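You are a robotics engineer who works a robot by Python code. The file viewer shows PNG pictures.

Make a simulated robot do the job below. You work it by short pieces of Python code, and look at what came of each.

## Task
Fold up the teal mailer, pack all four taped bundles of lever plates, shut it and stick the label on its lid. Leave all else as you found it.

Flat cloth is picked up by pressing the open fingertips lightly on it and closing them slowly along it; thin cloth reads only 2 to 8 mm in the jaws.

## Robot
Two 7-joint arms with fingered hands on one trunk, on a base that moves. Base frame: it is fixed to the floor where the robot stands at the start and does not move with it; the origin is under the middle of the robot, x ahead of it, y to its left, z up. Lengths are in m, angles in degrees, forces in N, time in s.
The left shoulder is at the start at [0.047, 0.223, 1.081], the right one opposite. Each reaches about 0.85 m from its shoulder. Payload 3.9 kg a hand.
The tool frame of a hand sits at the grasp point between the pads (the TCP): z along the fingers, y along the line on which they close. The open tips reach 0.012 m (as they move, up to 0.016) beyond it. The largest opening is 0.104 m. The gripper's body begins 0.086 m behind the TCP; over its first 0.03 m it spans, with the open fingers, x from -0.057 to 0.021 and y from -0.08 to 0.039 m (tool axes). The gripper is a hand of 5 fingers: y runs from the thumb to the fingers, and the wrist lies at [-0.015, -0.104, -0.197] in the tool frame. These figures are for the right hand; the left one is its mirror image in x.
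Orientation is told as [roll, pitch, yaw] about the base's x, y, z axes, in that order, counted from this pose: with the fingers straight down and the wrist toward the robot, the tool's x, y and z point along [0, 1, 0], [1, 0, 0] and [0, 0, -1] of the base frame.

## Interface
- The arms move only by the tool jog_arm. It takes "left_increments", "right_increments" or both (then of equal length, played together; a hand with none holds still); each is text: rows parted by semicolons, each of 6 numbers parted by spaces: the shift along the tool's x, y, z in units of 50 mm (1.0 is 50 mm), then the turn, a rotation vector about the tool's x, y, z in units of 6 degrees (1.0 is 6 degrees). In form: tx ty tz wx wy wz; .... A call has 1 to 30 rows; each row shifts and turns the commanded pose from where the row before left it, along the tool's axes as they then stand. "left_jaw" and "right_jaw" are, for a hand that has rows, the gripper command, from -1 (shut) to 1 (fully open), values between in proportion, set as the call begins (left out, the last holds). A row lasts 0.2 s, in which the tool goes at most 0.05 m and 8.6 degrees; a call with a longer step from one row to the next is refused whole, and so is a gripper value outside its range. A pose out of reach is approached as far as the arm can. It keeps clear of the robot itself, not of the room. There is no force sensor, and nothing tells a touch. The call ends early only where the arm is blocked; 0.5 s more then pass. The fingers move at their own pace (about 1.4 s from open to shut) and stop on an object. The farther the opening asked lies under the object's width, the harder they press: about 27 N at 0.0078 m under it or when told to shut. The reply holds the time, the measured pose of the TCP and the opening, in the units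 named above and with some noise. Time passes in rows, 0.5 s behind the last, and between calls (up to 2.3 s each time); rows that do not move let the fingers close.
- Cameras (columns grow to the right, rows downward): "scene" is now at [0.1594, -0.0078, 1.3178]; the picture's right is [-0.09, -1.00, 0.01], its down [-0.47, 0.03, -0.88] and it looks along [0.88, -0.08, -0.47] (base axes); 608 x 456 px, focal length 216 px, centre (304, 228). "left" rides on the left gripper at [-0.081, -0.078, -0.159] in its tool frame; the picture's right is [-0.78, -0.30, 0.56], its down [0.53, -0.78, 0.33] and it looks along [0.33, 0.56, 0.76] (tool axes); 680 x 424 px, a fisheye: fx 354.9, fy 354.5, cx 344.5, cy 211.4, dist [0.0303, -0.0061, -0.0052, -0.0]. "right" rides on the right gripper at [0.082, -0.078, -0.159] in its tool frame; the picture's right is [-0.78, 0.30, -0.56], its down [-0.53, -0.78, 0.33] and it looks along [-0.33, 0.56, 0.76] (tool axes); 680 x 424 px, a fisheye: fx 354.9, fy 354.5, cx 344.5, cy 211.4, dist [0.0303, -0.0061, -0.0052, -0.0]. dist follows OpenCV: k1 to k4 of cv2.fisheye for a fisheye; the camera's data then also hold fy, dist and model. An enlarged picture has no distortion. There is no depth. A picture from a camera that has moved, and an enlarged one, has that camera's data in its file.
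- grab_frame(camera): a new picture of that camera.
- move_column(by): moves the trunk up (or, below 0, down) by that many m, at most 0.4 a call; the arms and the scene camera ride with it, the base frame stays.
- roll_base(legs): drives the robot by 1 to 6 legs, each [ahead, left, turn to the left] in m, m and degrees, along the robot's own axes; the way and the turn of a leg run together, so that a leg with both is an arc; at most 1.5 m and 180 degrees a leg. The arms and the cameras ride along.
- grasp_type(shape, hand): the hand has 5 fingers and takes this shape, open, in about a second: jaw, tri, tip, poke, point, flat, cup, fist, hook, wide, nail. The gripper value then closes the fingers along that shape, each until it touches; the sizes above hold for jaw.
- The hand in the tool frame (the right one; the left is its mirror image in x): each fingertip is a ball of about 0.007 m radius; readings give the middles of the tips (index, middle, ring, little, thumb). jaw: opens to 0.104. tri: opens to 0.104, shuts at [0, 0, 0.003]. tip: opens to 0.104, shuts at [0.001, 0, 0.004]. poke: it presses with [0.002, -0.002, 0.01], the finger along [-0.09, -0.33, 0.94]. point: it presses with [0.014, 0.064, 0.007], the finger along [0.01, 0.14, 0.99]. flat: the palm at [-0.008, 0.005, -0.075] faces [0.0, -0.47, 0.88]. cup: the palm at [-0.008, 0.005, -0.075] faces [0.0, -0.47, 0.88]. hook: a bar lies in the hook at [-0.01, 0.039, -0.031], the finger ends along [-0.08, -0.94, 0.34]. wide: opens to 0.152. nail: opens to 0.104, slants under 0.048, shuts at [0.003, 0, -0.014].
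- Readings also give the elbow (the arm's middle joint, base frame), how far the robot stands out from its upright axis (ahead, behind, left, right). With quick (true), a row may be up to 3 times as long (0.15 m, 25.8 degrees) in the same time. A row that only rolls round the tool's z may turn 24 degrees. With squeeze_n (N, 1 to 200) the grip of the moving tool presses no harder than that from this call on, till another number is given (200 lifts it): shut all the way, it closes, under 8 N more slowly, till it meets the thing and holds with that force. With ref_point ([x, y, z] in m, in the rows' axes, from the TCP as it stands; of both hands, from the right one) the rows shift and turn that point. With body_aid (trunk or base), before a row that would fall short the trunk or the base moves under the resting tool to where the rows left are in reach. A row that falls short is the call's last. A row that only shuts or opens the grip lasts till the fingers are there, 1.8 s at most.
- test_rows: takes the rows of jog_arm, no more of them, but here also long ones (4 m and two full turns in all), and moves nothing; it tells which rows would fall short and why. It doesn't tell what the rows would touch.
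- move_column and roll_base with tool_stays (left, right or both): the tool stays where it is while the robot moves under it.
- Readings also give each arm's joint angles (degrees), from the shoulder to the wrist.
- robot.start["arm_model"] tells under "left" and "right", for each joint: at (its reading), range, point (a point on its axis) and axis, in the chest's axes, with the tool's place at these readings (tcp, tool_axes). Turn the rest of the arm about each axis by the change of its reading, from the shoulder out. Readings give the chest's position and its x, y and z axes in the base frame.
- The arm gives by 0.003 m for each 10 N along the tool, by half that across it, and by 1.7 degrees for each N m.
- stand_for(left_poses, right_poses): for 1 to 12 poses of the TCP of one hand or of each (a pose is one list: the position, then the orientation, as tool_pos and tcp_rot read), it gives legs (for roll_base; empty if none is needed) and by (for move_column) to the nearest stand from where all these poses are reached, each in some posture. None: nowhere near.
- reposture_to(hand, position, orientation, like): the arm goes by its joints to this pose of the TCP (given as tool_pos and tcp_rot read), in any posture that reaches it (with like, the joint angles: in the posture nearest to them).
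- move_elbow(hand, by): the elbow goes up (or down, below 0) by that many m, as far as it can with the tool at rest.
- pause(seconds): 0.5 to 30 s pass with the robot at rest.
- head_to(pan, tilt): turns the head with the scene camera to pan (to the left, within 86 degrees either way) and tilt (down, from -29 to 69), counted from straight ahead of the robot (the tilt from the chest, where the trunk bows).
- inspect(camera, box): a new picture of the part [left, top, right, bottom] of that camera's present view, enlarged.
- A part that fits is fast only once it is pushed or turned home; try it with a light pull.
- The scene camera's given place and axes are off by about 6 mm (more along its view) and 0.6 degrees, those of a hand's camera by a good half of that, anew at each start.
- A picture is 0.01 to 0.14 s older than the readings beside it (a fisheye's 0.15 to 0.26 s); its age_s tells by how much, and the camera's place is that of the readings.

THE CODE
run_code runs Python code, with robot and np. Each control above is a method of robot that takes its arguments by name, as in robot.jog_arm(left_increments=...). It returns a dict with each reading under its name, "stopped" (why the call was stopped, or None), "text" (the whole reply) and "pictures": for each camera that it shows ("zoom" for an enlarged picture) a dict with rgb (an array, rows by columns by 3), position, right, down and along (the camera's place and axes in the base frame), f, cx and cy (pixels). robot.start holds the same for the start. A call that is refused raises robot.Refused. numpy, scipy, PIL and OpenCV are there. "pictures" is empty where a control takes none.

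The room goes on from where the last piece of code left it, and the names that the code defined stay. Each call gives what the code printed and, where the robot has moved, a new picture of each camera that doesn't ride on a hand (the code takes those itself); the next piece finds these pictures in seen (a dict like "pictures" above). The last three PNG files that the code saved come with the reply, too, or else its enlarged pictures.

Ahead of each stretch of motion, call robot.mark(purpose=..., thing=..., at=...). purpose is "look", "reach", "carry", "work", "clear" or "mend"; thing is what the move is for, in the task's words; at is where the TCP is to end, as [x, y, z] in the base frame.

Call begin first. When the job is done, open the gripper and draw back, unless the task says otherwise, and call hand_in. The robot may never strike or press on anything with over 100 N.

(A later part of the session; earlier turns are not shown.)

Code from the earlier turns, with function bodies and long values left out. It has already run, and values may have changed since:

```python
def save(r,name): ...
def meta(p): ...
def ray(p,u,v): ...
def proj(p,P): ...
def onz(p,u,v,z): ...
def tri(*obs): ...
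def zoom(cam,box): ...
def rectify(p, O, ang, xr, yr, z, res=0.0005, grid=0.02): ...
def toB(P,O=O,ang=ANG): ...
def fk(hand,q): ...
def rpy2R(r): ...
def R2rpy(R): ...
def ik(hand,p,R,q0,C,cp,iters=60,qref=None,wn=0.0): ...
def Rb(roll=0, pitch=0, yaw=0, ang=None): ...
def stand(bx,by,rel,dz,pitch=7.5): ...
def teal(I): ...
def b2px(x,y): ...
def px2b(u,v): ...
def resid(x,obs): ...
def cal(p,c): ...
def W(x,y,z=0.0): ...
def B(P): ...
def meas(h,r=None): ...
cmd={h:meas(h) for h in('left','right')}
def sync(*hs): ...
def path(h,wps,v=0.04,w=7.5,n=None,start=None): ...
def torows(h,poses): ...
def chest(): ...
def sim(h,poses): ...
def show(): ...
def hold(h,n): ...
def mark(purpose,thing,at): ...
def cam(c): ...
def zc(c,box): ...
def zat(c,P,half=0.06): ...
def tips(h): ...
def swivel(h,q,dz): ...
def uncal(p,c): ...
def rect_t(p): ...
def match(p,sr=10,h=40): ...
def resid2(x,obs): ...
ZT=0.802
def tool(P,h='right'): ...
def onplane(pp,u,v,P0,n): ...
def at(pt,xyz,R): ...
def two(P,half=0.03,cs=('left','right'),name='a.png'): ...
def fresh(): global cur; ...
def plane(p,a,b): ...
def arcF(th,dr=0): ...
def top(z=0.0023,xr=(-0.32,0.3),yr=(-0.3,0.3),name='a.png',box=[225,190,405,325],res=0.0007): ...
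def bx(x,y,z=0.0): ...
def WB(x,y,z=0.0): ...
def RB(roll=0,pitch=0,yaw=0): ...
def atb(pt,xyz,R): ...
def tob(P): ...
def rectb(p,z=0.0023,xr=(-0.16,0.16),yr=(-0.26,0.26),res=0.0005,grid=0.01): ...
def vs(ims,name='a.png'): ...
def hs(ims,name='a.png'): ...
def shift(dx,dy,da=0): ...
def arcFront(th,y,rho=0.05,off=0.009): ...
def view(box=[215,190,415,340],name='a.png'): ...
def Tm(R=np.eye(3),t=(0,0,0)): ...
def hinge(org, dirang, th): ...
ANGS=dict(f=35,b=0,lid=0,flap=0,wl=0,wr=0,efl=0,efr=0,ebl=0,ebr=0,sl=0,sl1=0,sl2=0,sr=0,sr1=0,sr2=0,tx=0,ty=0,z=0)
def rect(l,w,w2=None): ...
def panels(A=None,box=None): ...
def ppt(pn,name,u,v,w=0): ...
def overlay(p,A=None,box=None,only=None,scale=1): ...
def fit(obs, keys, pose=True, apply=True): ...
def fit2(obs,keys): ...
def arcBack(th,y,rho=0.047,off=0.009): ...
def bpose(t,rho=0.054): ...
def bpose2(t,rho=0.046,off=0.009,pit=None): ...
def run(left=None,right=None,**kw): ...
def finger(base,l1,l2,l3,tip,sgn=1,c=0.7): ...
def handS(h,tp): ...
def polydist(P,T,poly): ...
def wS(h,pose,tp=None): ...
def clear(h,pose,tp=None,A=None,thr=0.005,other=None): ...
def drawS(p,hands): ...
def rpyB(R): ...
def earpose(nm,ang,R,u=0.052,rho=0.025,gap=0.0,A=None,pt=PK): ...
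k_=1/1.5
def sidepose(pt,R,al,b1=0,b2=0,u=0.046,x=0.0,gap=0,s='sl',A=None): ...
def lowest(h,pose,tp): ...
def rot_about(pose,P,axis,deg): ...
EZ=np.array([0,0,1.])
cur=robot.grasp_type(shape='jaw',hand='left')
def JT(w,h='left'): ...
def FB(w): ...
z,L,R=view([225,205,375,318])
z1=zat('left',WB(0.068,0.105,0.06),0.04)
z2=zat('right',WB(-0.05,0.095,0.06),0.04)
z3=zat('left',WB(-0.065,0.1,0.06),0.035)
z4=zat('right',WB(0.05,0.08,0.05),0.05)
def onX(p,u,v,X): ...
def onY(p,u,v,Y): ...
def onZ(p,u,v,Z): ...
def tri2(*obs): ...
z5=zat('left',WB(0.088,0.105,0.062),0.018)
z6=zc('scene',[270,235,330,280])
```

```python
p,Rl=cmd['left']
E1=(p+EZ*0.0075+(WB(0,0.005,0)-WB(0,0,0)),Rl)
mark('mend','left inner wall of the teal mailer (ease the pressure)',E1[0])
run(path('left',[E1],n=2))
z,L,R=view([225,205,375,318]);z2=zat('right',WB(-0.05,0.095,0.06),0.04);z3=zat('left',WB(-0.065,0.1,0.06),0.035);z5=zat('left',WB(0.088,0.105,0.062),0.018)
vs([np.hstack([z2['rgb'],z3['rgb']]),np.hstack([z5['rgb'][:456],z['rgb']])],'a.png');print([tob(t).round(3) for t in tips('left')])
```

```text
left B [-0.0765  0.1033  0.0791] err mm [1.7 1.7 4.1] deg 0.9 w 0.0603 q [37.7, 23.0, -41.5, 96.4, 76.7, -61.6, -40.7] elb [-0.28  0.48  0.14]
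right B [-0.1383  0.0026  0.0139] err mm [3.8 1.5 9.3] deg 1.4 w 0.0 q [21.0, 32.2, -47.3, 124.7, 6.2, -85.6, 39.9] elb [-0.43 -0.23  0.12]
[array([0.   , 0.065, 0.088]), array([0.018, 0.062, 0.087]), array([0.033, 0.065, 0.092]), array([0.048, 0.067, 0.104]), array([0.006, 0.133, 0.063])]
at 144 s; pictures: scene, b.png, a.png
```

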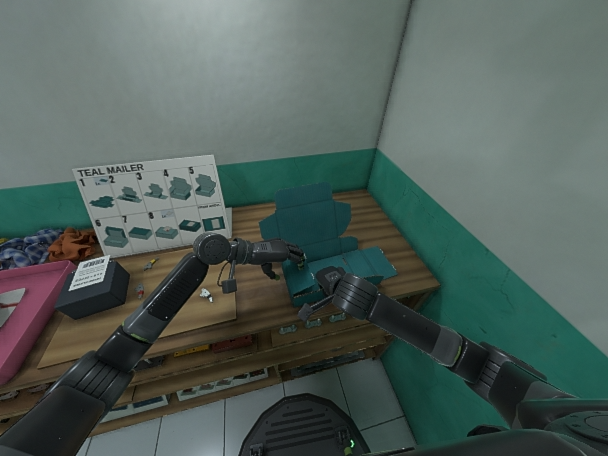

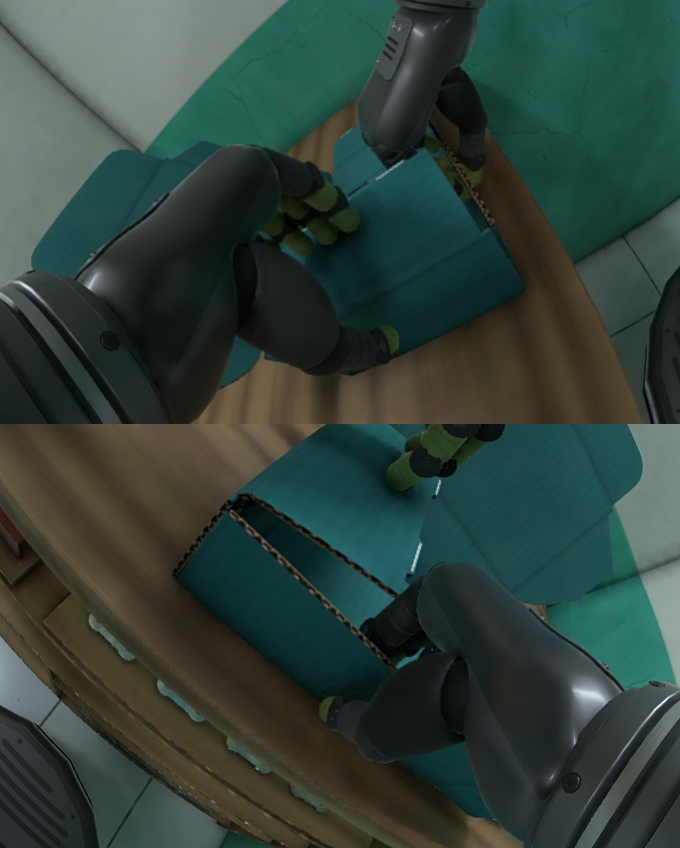

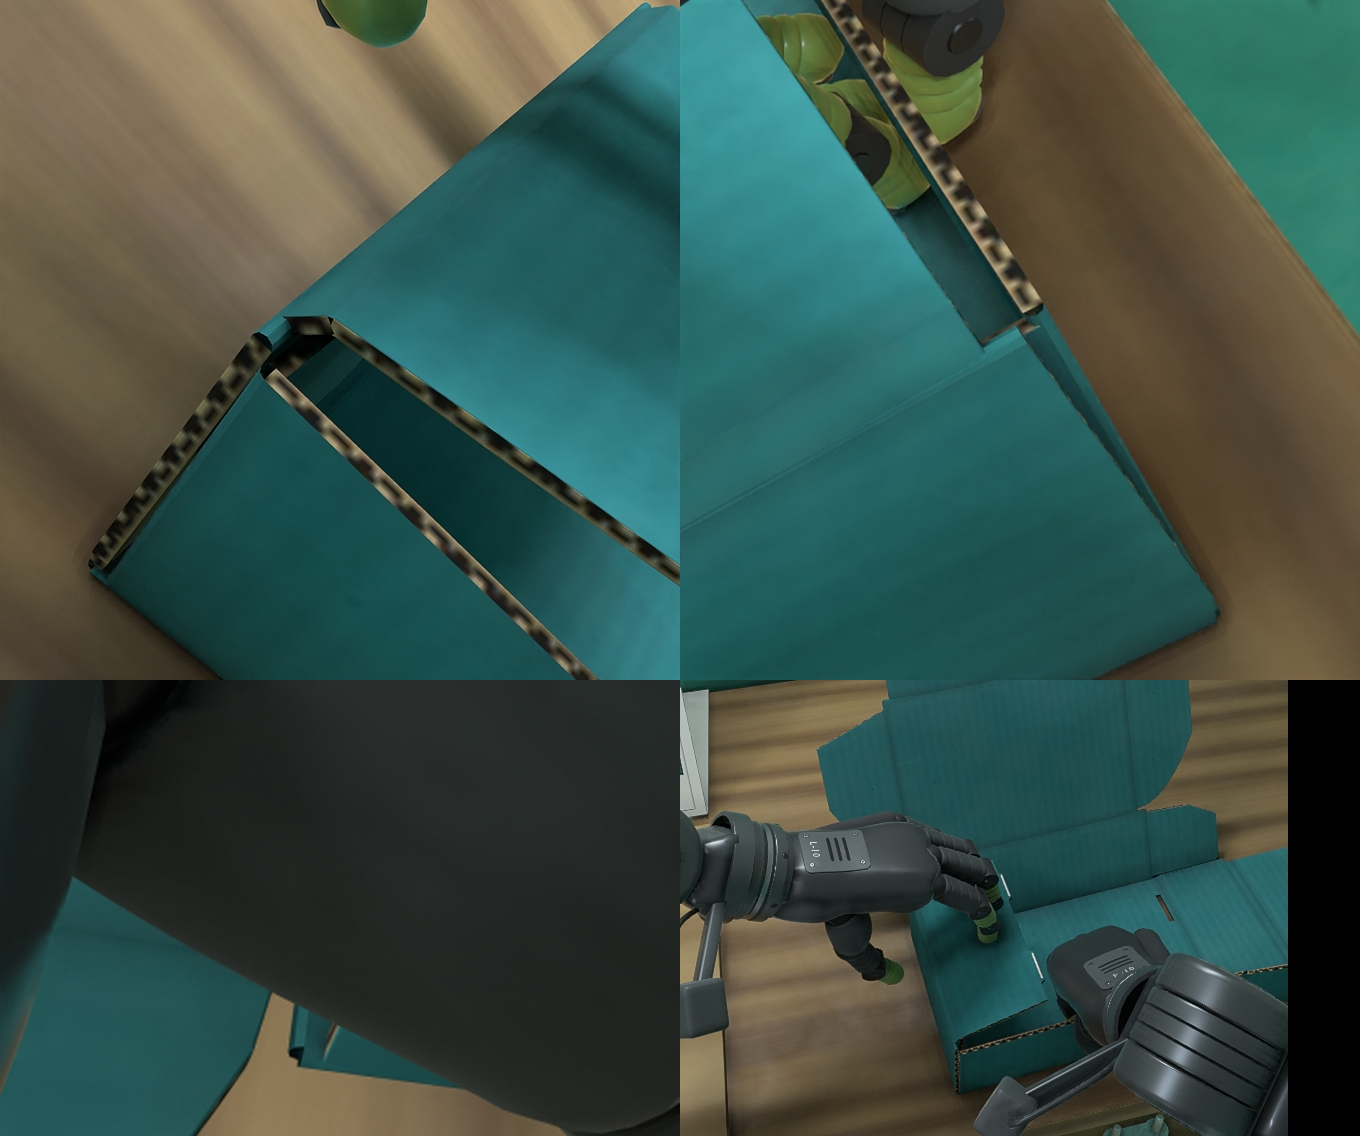

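```python
ANGS.update(efl=98,ebl=130,b=67,lid=-6,sl=90,sl1=33,sl2=43)
wR=0.06;FR=FB(wR)
Rk=RB(-5,-18,0)
p,R_=meas('right')
w=[(cmd['right'][0]+EZ*0.012,cmd['right'][1]),atb((0,0,0),(-0.068,-0.008,0.085),RB(-7,-8,1)),atb(FR,(0.06,-0.025,0.2),Rk),atb(FR,(0.15,-0.025,0.258),Rk),atb(FR,(0.197,-0.025,0.25),Rk),atb(FR,(0.203,-0.025,0.21),Rk)]
pr=hold('right',1)+path('right',w,v=[0.012,0.04,0.048,0.048,0.035,0.03])
ol=wS('left',meas('left'))
for p in pr: print(tob(p[0]).round(3),clear('right',p,JT(wR,'right'),{},0.008,ol))
sim('right',pr)
mark('reach','lid of the teal mailer (to stand the back wall upright)',w[-1][0])
run(None,pr,right_jaw=-1+2*wR/0.104)
z,L,R=view([225,165,385,318]);vs([overlay(z,scale=1.5)],'a.png')
```

```text
[-0.067  0.002  0.005] ['base-i3 -7', 'base-m3 -6', 'table-i3 -7']
[-0.067  0.002  0.008] ['base-i3 -5', 'base-m3 -3', 'sl2-palm 8', 'table-i3 -3']
[-0.068  0.     0.029] []
[-0.068 -0.007  0.072] []
[-0.059 -0.01   0.11 ] []
[-0.029 -0.016  0.147] []
[ 0.01  -0.024  0.181] []
[ 0.046 -0.027  0.212] []
[ 0.087 -0.026  0.242] []
[ 0.125 -0.026  0.25 ] []
[ 0.159 -0.026  0.243] []
[ 0.166 -0.026  0.221] ['flap-i3 6', 'flap-m3 6']
[ 0.167 -0.026  0.202] ['flap-i2 3', 'flap-l3 4']
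right n 13 end q [ 54.  19. -38.  94.  17. -77.  27.] maxerr 0.0002 q6min -94.0 elbow Y min -0.242 z min 0.120
left B [-0.0768  0.1018  0.076 ] err mm [1.4 0.1 1. ] deg 0.7 w 0.0604 q [37.9, 22.8, -41.7, 96.3, 76.7, -61.8, -40.6] elb [-0.28  0.48  0.15]
right B [ 0.0953 -0.0105  0.2028] err mm [ 2.3 -1.1  0.4] deg 0.2 w 0.0594 q [53.7, 19.4, -37.4, 94.8, 17.4, -77.6, 27.3] elb [-0.27 -0.18  0.21]
at 150 s; pictures: scene, b.png, a.png
```

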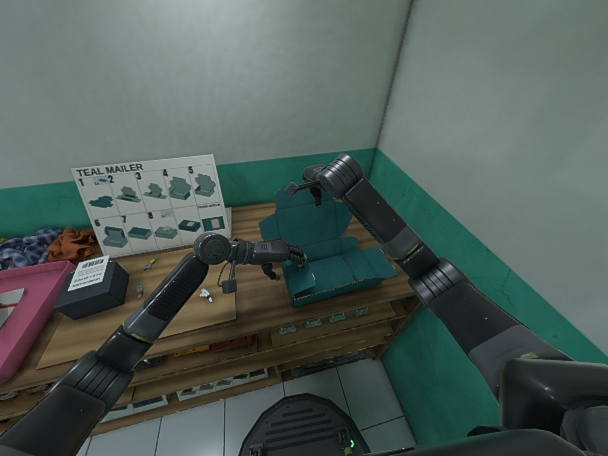

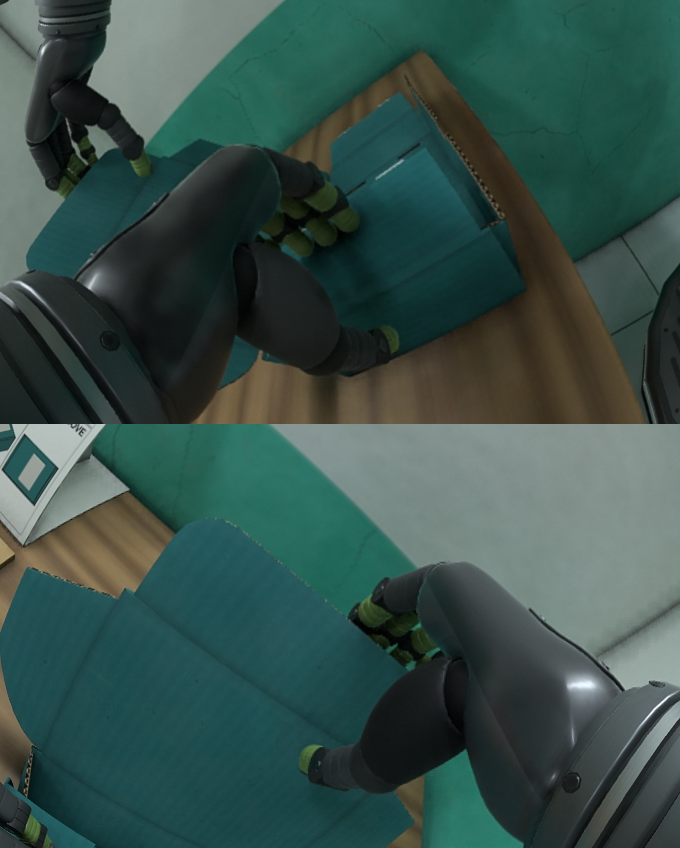

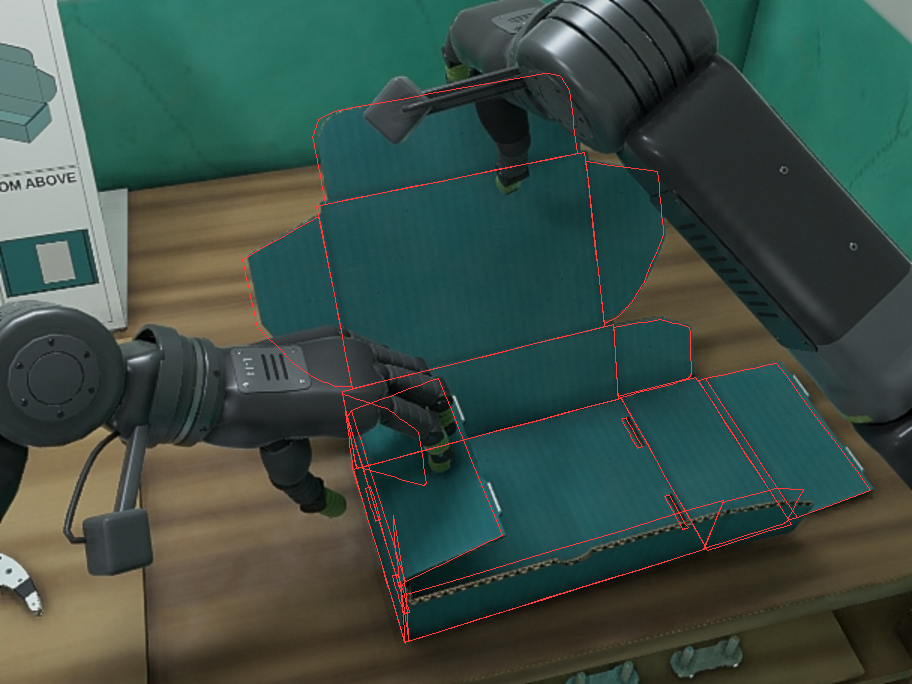

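```python
z1=zat('scene',WB(-0.075,0.0,0.06),0.035);z2=zat('right',WB(0.06,0.09,0.06),0.04);z3=zat('left',WB(-0.065,0.09,0.06),0.04);z4=zat('scene',WB(-0.06,0.085,0.06),0.035)
vs([np.hstack([z2['rgb'],z3['rgb']]),np.hstack([z1['rgb'],z4['rgb']])],'a.png');print([tob(t).round(3) for t in tips('left')])
```

```text
[array([-0.   ,  0.063,  0.085]), array([0.016, 0.062, 0.085]), array([0.032, 0.063, 0.088]), array([0.048, 0.065, 0.101]), array([0.005, 0.131, 0.06 ])]
at 150 s; pictures: a.png
```

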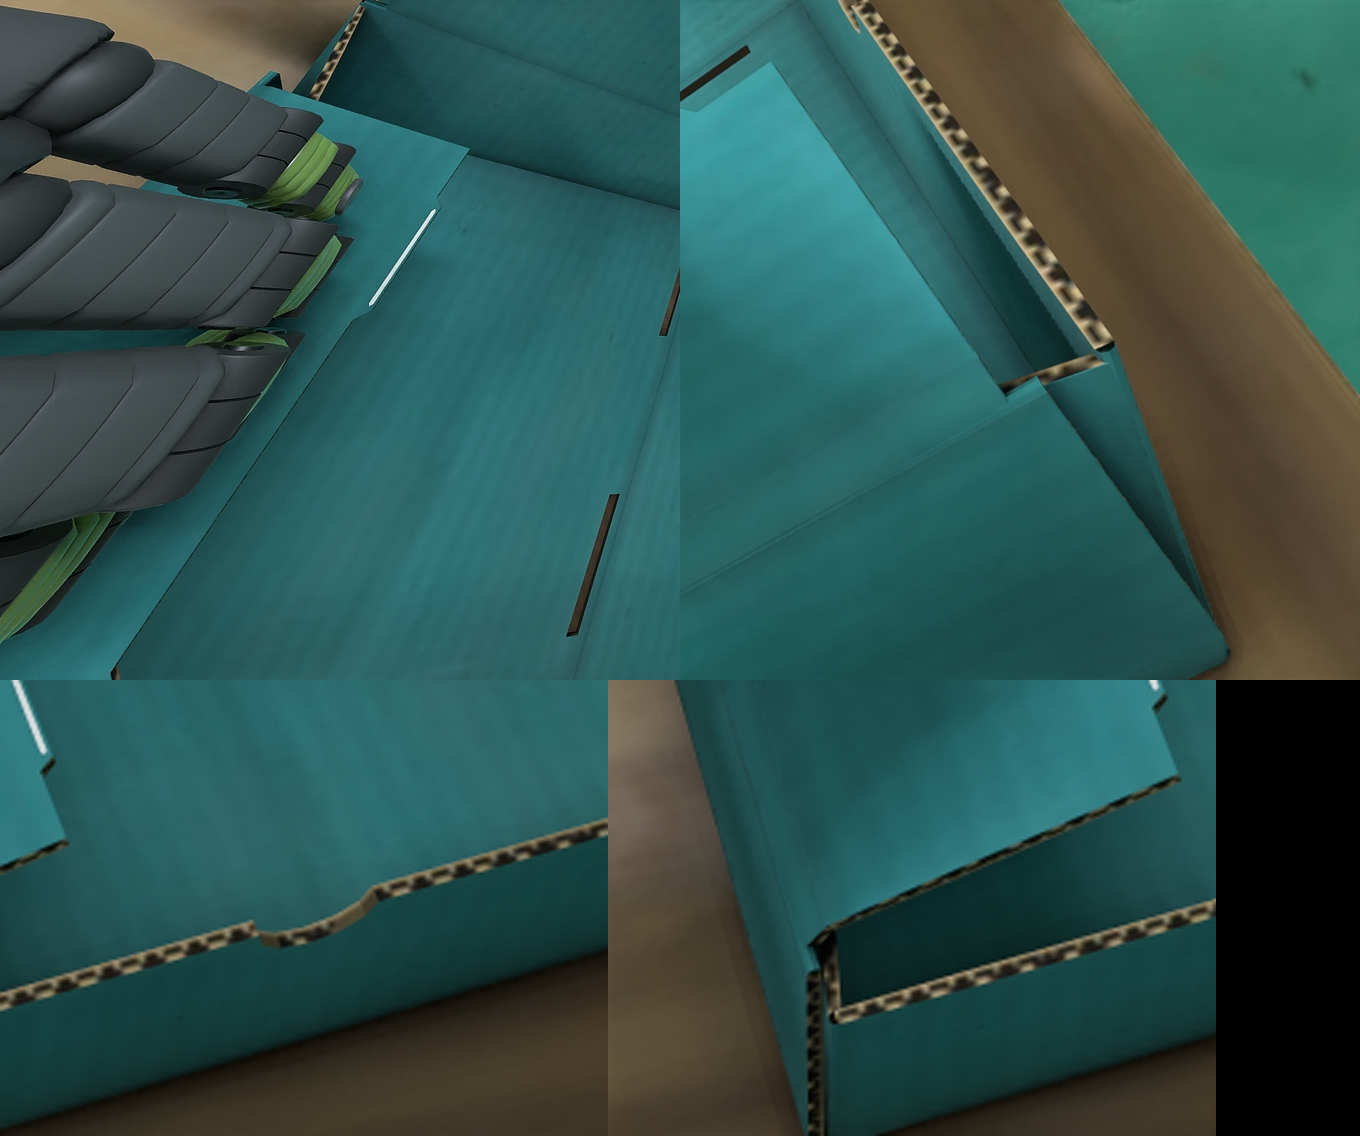

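```python
ANGS.update(f=81,efl=97)
Rk2=RB(-5,-10,0)
w=[atb(FR,(0.172,-0.022,0.221),Rk),atb(FR,(0.128,-0.018,0.232),RB(-5,-14,0)),atb(FR,(0.083,-0.015,0.235),Rk2)]
print(clear('right',w[-1],JT(wR,'right'),{'b':88,'lid':1},0.008,ol))
pr=path('right',w,v=0.024);sim('right',pr)
mark('work','back wall of the teal mailer (stand it upright by the lid)',w[-1][0])
run(None,pr)
z,L,R=view([225,165,385,318]);vs([overlay(z,{**ANGS,'b':88,'lid':1,'ebl':92},scale=1.5)],'a.png');print([tob(t).round(3) for t in tips('left')])
```

```text
['flap-i2 -2', 'flap-l3 -2']
right n 7 end q [  52.   23.  -35.  118.   24. -103.   33.] maxerr 0.0001 q6min -103.0 elbow Y min -0.201 z min 0.199
left B [-0.0757  0.1031  0.0744] err mm [ 2.5  1.5 -0.6] deg 0.4 w 0.0601 q [37.8, 22.9, -41.8, 96.2, 76.4, -61.9, -40.5] elb [-0.28  0.48  0.15]
right B [-0.0273 -0.008   0.231 ] err mm [ 0.9 -0.2 -1.5] deg 0.2 w 0.0602 q [51.4, 22.9, -34.2, 118.3, 23.8, -103.5, 32.3] elb [-0.29 -0.2   0.2 ]
[array([0.001, 0.064, 0.083]), array([0.017, 0.064, 0.083]), array([0.033, 0.064, 0.086]), array([0.049, 0.067, 0.099]), array([0.006, 0.133, 0.059])]
at 152 s; pictures: scene, b.png, a.png
```

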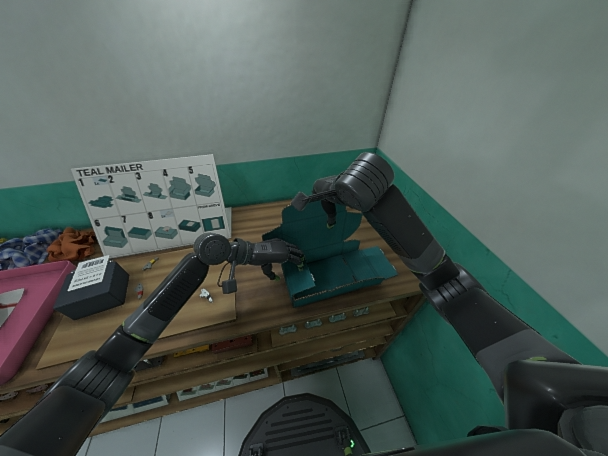

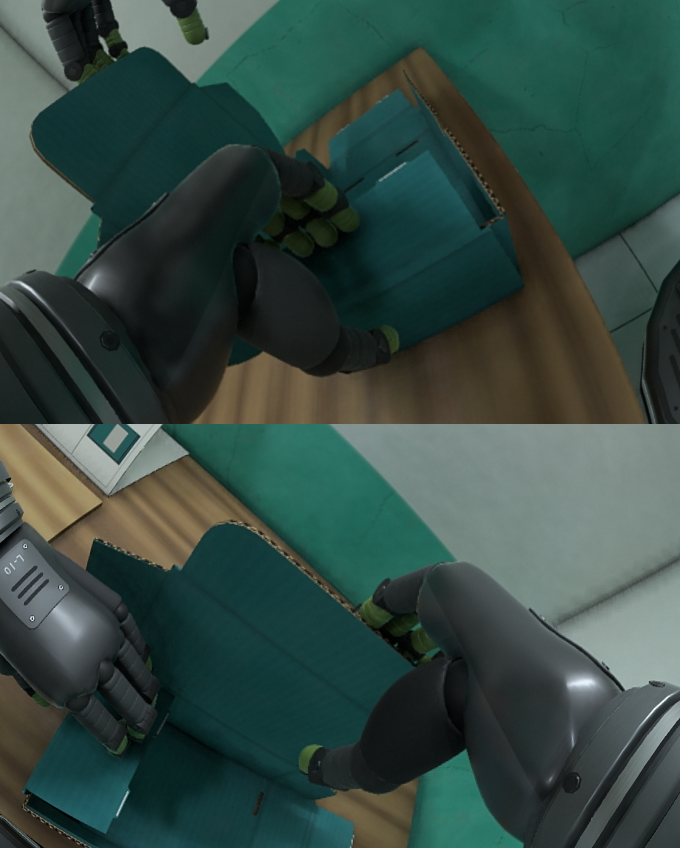

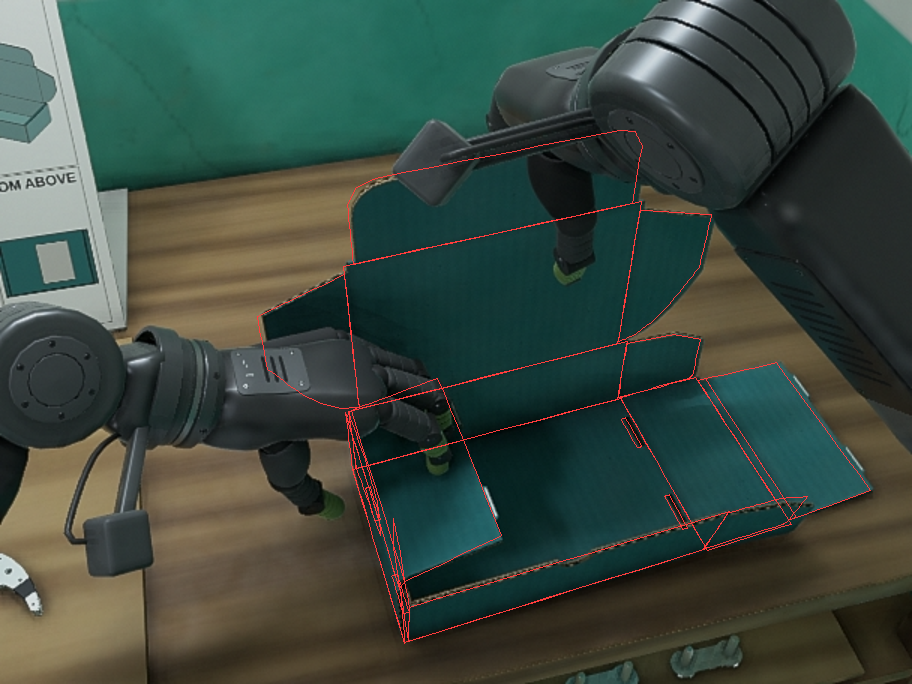

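```python
ANGS.update(b=88,lid=1,ebl=92)
z1=zat('right',WB(0.06,0.085,0.06),0.03);z2=zat('right',WB(-0.06,0.085,0.06),0.035);z3=zat('left',WB(-0.065,0.09,0.06),0.04);z4=zat('left',WB(0.07,0.105,0.04),0.04)
vs([np.hstack([z1['rgb'],z2['rgb']]),np.hstack([z3['rgb'],z4['rgb']])],'a.png')
```

```text
at 152 s; pictures: a.png
```

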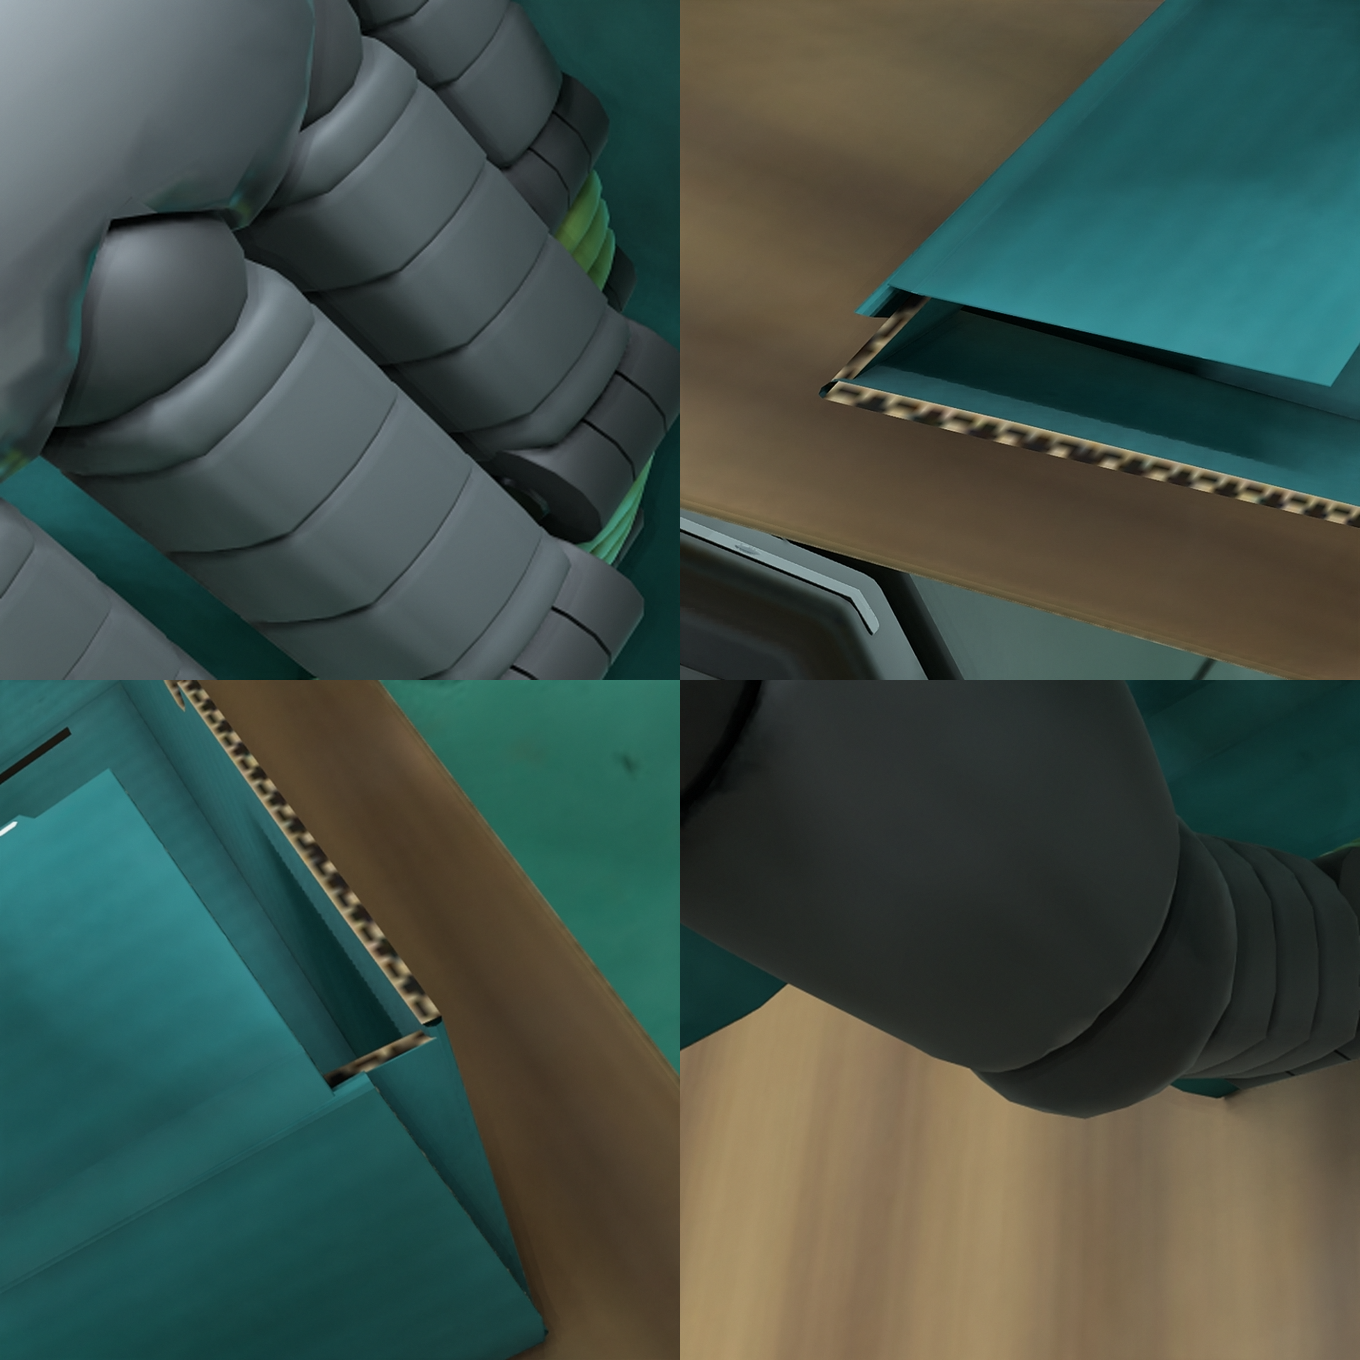

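```python
def rollpose(w,roll,al,b1,b2,u=0.044,x=0.003,s='sl'): return sidepose(FB(w),RB(roll,0,-90 if s=='sl' else 90),al,b1,b2,u=u,x=x,s=s)
orr=wS('right',meas('right'))
S1=[(0.045,-20,88,48,54),(0.045,-12,88,60,67)]
wp=[rollpose(*s) for s in S1]
for p,s in zip(wp,S1): print(tob(p[0]+p[1]@FB(s[0])).round(3),tob(p[0]+p[1]@JT(s[0])[4]).round(3),clear('left',p,JT(s[0]),{'sl':s[2],'sl1':s[3],'sl2':s[4]},0.006,orr))
pl=path('left',wp,n=4);sim('left',pl)
mark('work','left inner wall of the teal mailer',wp[-1][0])
run(pl,left_jaw=-1+2*0.045/0.104)
z,L,R=view([225,205,375,318]);vs([overlay(z,{**ANGS,'sl':88,'sl1':60,'sl2':67},scale=1.5)],'a.png');print([tob(t).round(3) for t in tips('left')])
```

```text
[0.003 0.06  0.074] [0.003 0.116 0.054] ['ebl-t3 6', 'sl-t3 -2', 'sl2-m3 -0', 'sl2-i3 -0']
[0.003 0.062 0.053] [0.003 0.121 0.042] ['sl-t3 4', 'sl2-i3 -0', 'sl2-m3 -0']
left n 4 end q [ 41.  20. -47.  94.  70. -65. -36.] maxerr 0.0000 q6min -65.0 elbow Y min 0.464 z min 0.143
left B [-0.0763  0.0966  0.0515] err mm [2.5 0.6 0.3] deg 0.5 w 0.0447 q [40.9, 20.5, -46.6, 93.8, 69.8, -65.2, -35.3] elb [-0.26  0.46  0.15]
right B [-0.0277 -0.0077  0.2309] err mm [ 0.4  0.2 -1.6] deg 0.2 w 0.0602 q [51.4, 22.9, -34.3, 118.4, 23.8, -103.7, 32.4] elb [-0.29 -0.2   0.2 ]
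[array([-0.001,  0.062,  0.054]), array([0.017, 0.063, 0.053]), array([0.033, 0.063, 0.057]), array([0.048, 0.064, 0.07 ]), array([0.006, 0.123, 0.042])]
at 154 s; pictures: scene, b.png, a.png
```

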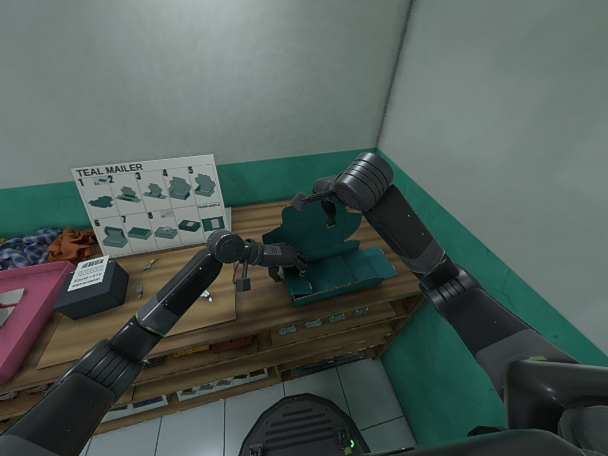

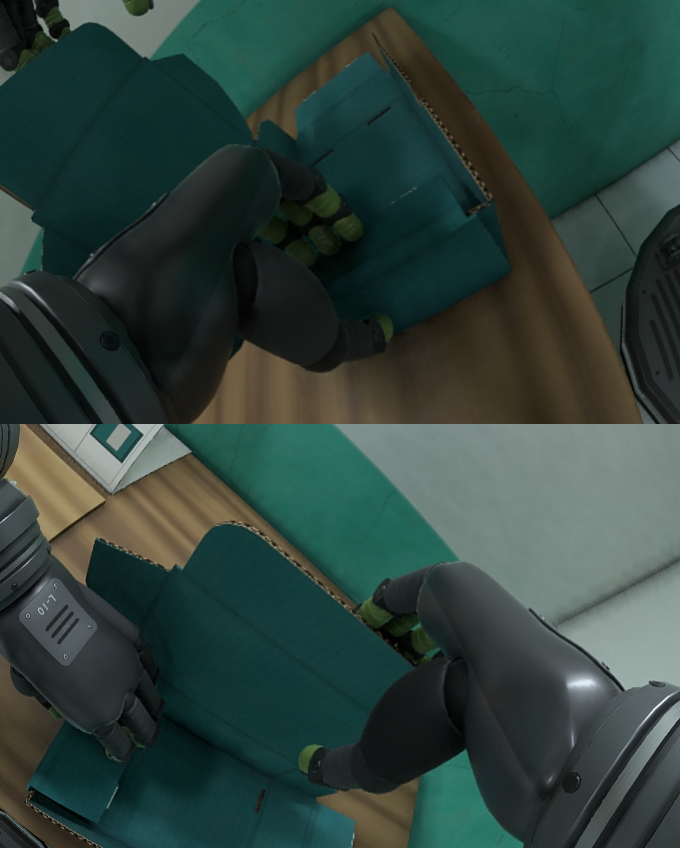

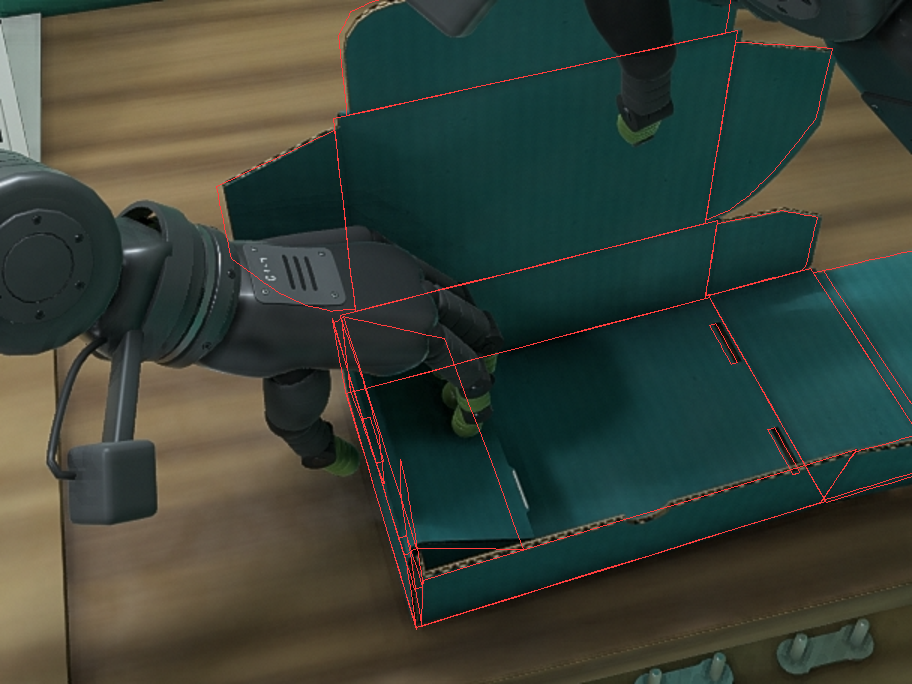

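```python
p1=rollpose(0.029,-5,88,73,81,u=0.043)
p2=atb((0,0,0),(0.003,0.1025,0.028),RB(-2,0,-90))
print(tob(p1[0]+p1[1]@FB(0.029)).round(3),tob(p1[0]+p1[1]@JT(0.029)[4]).round(3))
mark('work','left inner wall of the teal mailer (press it out against the ears)',p2[0])
run(path('left',[p1],n=2),left_jaw=-1+2*0.029/0.104,quiet=True)
run(path('left',[p2],n=2)+[p2],left_jaw=-1,squeeze_n=12)
print(cur['text'])
z,L,R=view([225,205,375,318]);vs([overlay(z,{**ANGS,'sl':90,'sl1':90,'sl2':90},scale=1.5)],'a.png');print([tob(t).round(3) for t in tips('left')])
```

```text
[0.003 0.075 0.036] [0.003 0.119 0.033]
left B [-0.0768  0.1028  0.0336] err mm [ 2.7 -3.6  5.6] deg 0.9 w 0.0296 q [44.2, 19.0, -50.9, 91.6, 64.3, -70.2, -31.0] elb [-0.25  0.45  0.16]
right B [-0.0278 -0.0081  0.231 ] err mm [ 0.3 -0.2 -1.5] deg 0.2 w 0.0602 q [51.3, 22.9, -34.3, 118.3, 23.8, -103.6, 32.3] elb [-0.29 -0.2   0.2 ]
time_s: 155.7
left_tool_pos: [0.6492, 0.1286, 0.8356]
left_tcp_rot: [0.1, -2.8, -69.8]
left_gripper_width: 0.0296
left_shape: jaw
left_fingertips: [[-0.006, 0.021, 0.005], [0.0108, 0.0212, 0.0021], [0.0264, 0.0214, 0.0001], [0.0423, 0.0176, -0.0115], [-0.0001, -0.0169, 0.0022]]
left_joint angles: [44.2, 19.0, -50.9, 91.6, 64.3, -70.2, -31.0]
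left_elbow: [0.3849, 0.4181, 0.9641]
right_tool_pos: [0.7264, 0.0351, 1.033]
right_tcp_rot: [-5.1, -10.0, 21.0]
right_gripper_width: 0.0602
right_shape: jaw
right_fingertips: [[0.004, 0.0367, 0.0044], [-0.0119, 0.0372, 0.0043], [-0.0285, 0.0379, 0.0002], [-0.0426, 0.0391, -0.0119], [0.0004, -0.0381, 0.003]]
right_joint angles: [51.3, 22.9, -34.3, 118.3, 23.8, -103.6, 32.3]
right_elbow: [0.5292, -0.2193, 1.0006]
left joints allow a turn about the tool's z of: [120.0, -120.0]
trunk travel left (down, up): [-0.302, 0.089]
robot x, y, heading: [0.2053, 0.0643, 10.9]
stands out: [0.568, 0.366, 0.391, 0.415]
chest position: [0.1875, 0.0618, 1.1877]
chest axes: [[0.9825, 0.1835, -0.0309], [-0.1836, 0.983, 0.0007], [0.0305, 0.0049, 0.9995]]
head pan, tilt: [-8.0, 42.1]
[array([-0.   ,  0.077,  0.03 ]), array([0.016, 0.078, 0.033]), array([0.032, 0.077, 0.035]), array([0.048, 0.082, 0.046]), array([0.005, 0.116, 0.031])]
at 156 s; pictures: scene, b.png, a.png
```

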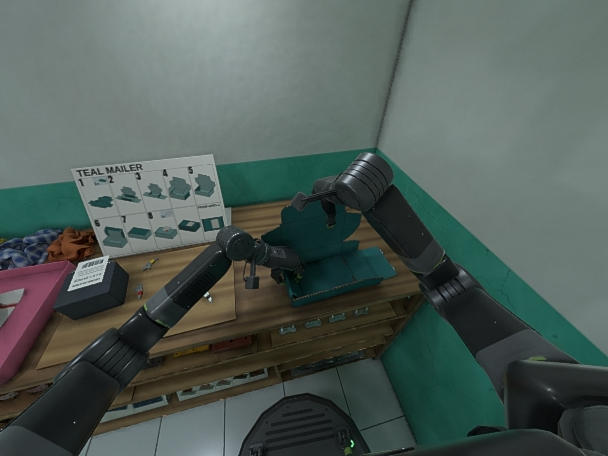

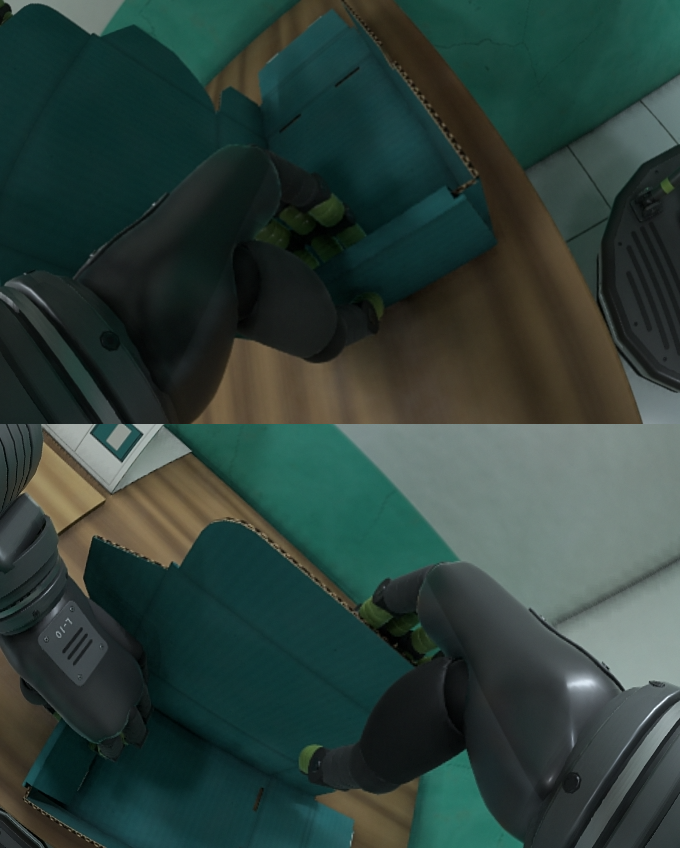

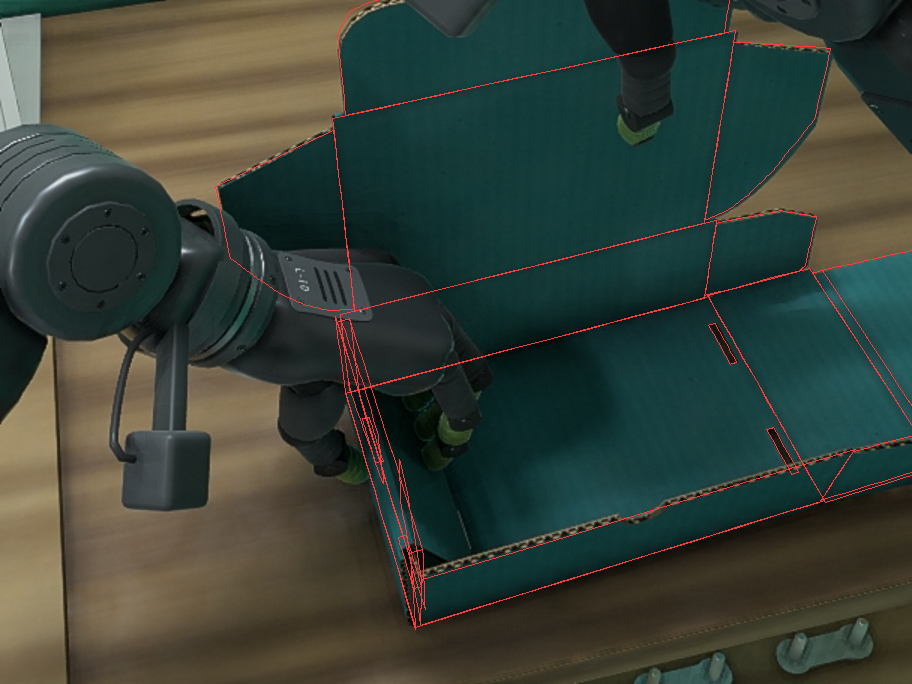

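```python
z1=zat('right',WB(-0.04,0.085,0.02),0.035);z2=zat('left',WB(-0.065,0.1,0.06),0.03);z3=zat('scene',WB(-0.055,0.09,0.04),0.04);z4=zat('right',WB(-0.063,0.1,0.06),0.02)
def br(a,g=1.8): return np.clip((a/255.)**(1/g)*255,0,255).astype(np.uint8)
vs([np.hstack([br(z1['rgb']),br(z2['rgb'])]),np.hstack([br(z4['rgb'][100:556]),br(z3['rgb'])])],'a.png')
r=robot.test_rows(left_increments='0 0 0 0 0 0');print(r['text'])
```

```text
every row is in reach
left fingertips at the last pose, as now bent (base frame): [[0.647, 0.111, 0.828], [0.663, 0.116, 0.829], [0.678, 0.122, 0.832], [0.692, 0.131, 0.843], [0.64, 0.149, 0.828]]
at 156 s; pictures: scene, a.png
```

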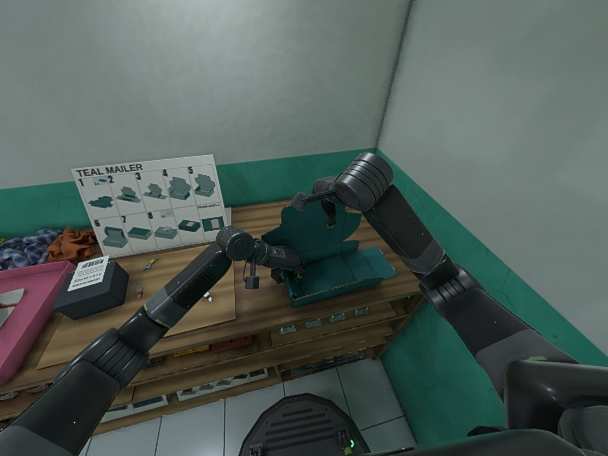

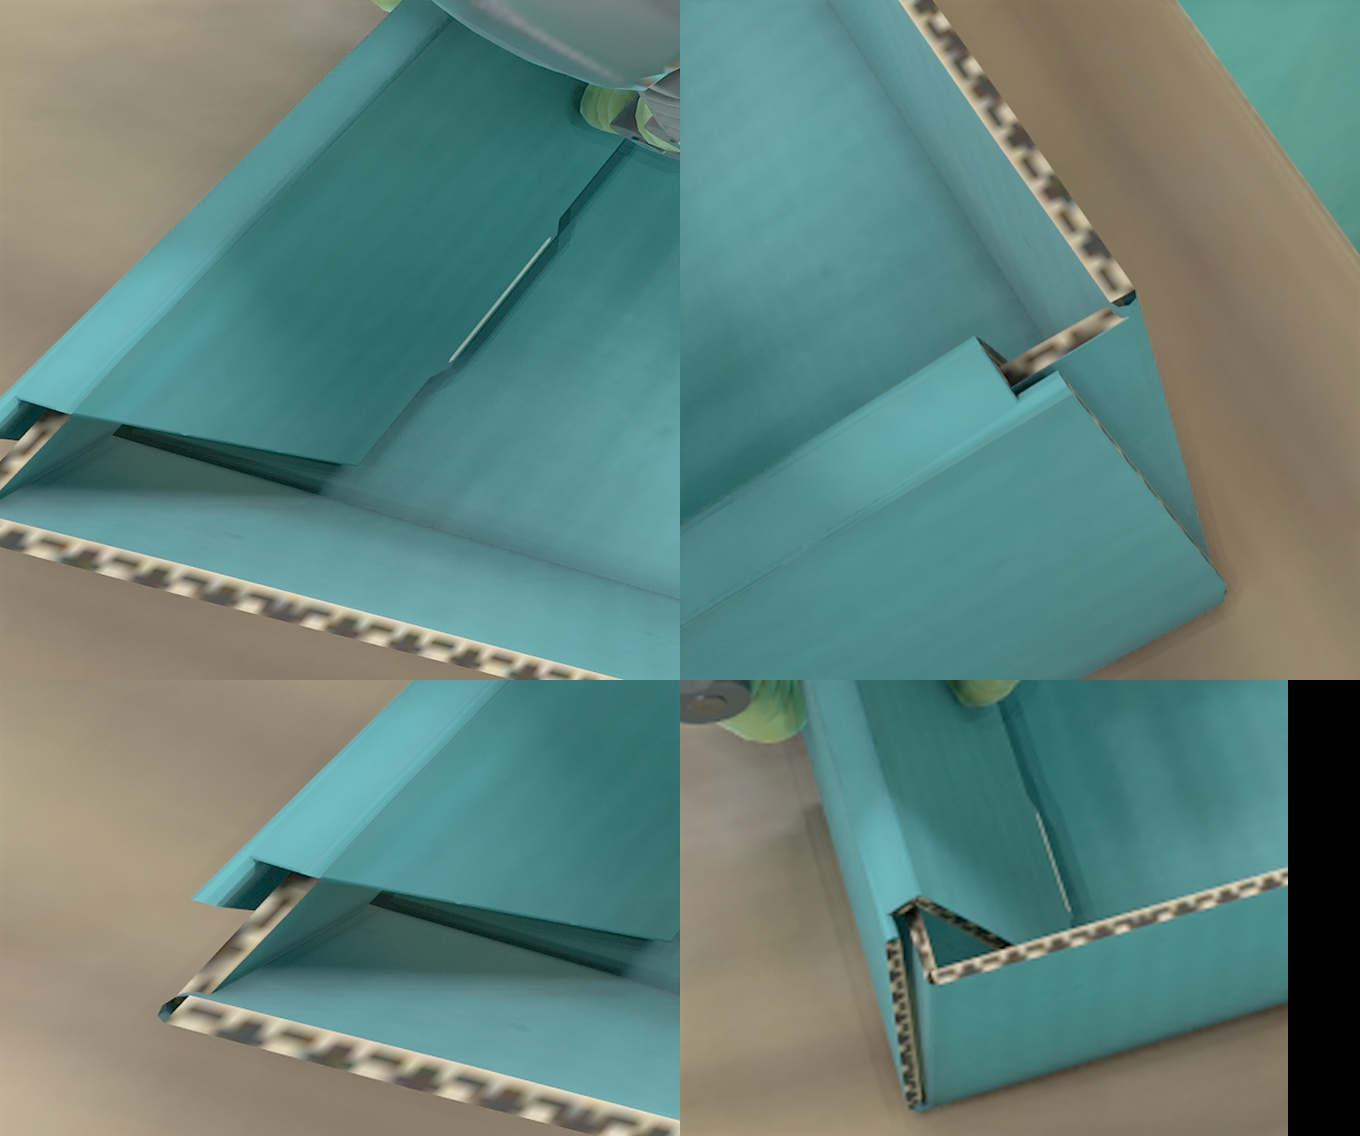

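```python
Z2=lambda u,v:(z2,u-680,v)
Z4=lambda u,v:(z4,u,v-680+100)
Z3=lambda u,v:(z3,u-680,v-680)
print('wall top',tri2(Z2(1130,298),Z4(165,1015),Z3(932,978)))
print('H1 outer corner',tri2(Z2(1057,372),Z4(195,900),Z3(890,938)))
print('bridge start',tri2(Z2(1016,398),Z4(254,859)))
print('H2',tri2(Z2(977,338),Z4(318,877),Z3(918,897)))
print('base corner',tri2(Z2(1226,592),Z3(912,1110)))
print('tab front end',tri2((z1,450,362),Z3(1071,918)))
print('tab back end',tri2((z1,549,238),Z3(1037,813)))
print('panel corner',onX(z1,357,464,-0.062))
print('tips',[tob(t).round(4) for t in tips('left')])
```

```text
wall top (array([-0.0765,  0.1066,  0.0667]), [np.float64(1.0), np.float64(0.7), np.float64(0.9)])
H1 outer corner (array([-0.0683,  0.1113,  0.0695]), [np.float64(0.8), np.float64(1.3), np.float64(0.7)])
bridge start (array([-0.064 ,  0.1108,  0.0686]), [np.float64(0.9), np.float64(0.9)])
H2 (array([-0.064 ,  0.1048,  0.0713]), [np.float64(1.1), np.float64(1.0), np.float64(0.4)])
base corner (array([-0.0683,  0.1096,  0.0044]), [np.float64(0.4), np.float64(0.4)])
tab front end (array([-0.0449,  0.0726,  0.0117]), [np.float64(0.6), np.float64(0.6)])
tab back end (array([-0.0241,  0.0726,  0.0148]), [np.float64(0.5), np.float64(0.5)])
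panel corner [-0.062   0.0739 -0.3987]
tips [array([-0.0004,  0.0775,  0.0296]), array([0.0164, 0.0775, 0.0326]), array([0.032 , 0.0775, 0.0346]), array([0.0478, 0.0819, 0.046 ]), array([0.0053, 0.1155, 0.0306])]
at 156 s; pictures: none, as the robot has not moved
```

```python
r=robot.grab_frame(camera='left');print(r.keys());print(r['text'][:600])
P=[robot.grab_frame(camera='left')['pictures']['left']['position'] for i in range(5)];print(np.array([tob(p) for p in P]).round(4))
print(tob(cmd['left'][0]+cmd['left'][1]@np.array([-0.081,-0.078,-0.159])).round(4))
L=cam('left');R=cam('right')
ANGS.update(sl=87,sl1=62,sl2=90,f=82,efl=95)
vs([br(overlay(L,scale=1.5),1.4),br(overlay(R,scale=1.5),1.4)],'a.png')
```

```text
dict_keys(['stopped', 'text', 'taken', 'pictures'])
taken
[[-0.077   0.1837  0.1877]
 [-0.077   0.1837  0.1877]
 [-0.077   0.1837  0.1877]
 [-0.077   0.1837  0.1877]
 [-0.077   0.1837  0.1877]]
[-0.078   0.186   0.1842]
at 156 s; pictures: a.png
```

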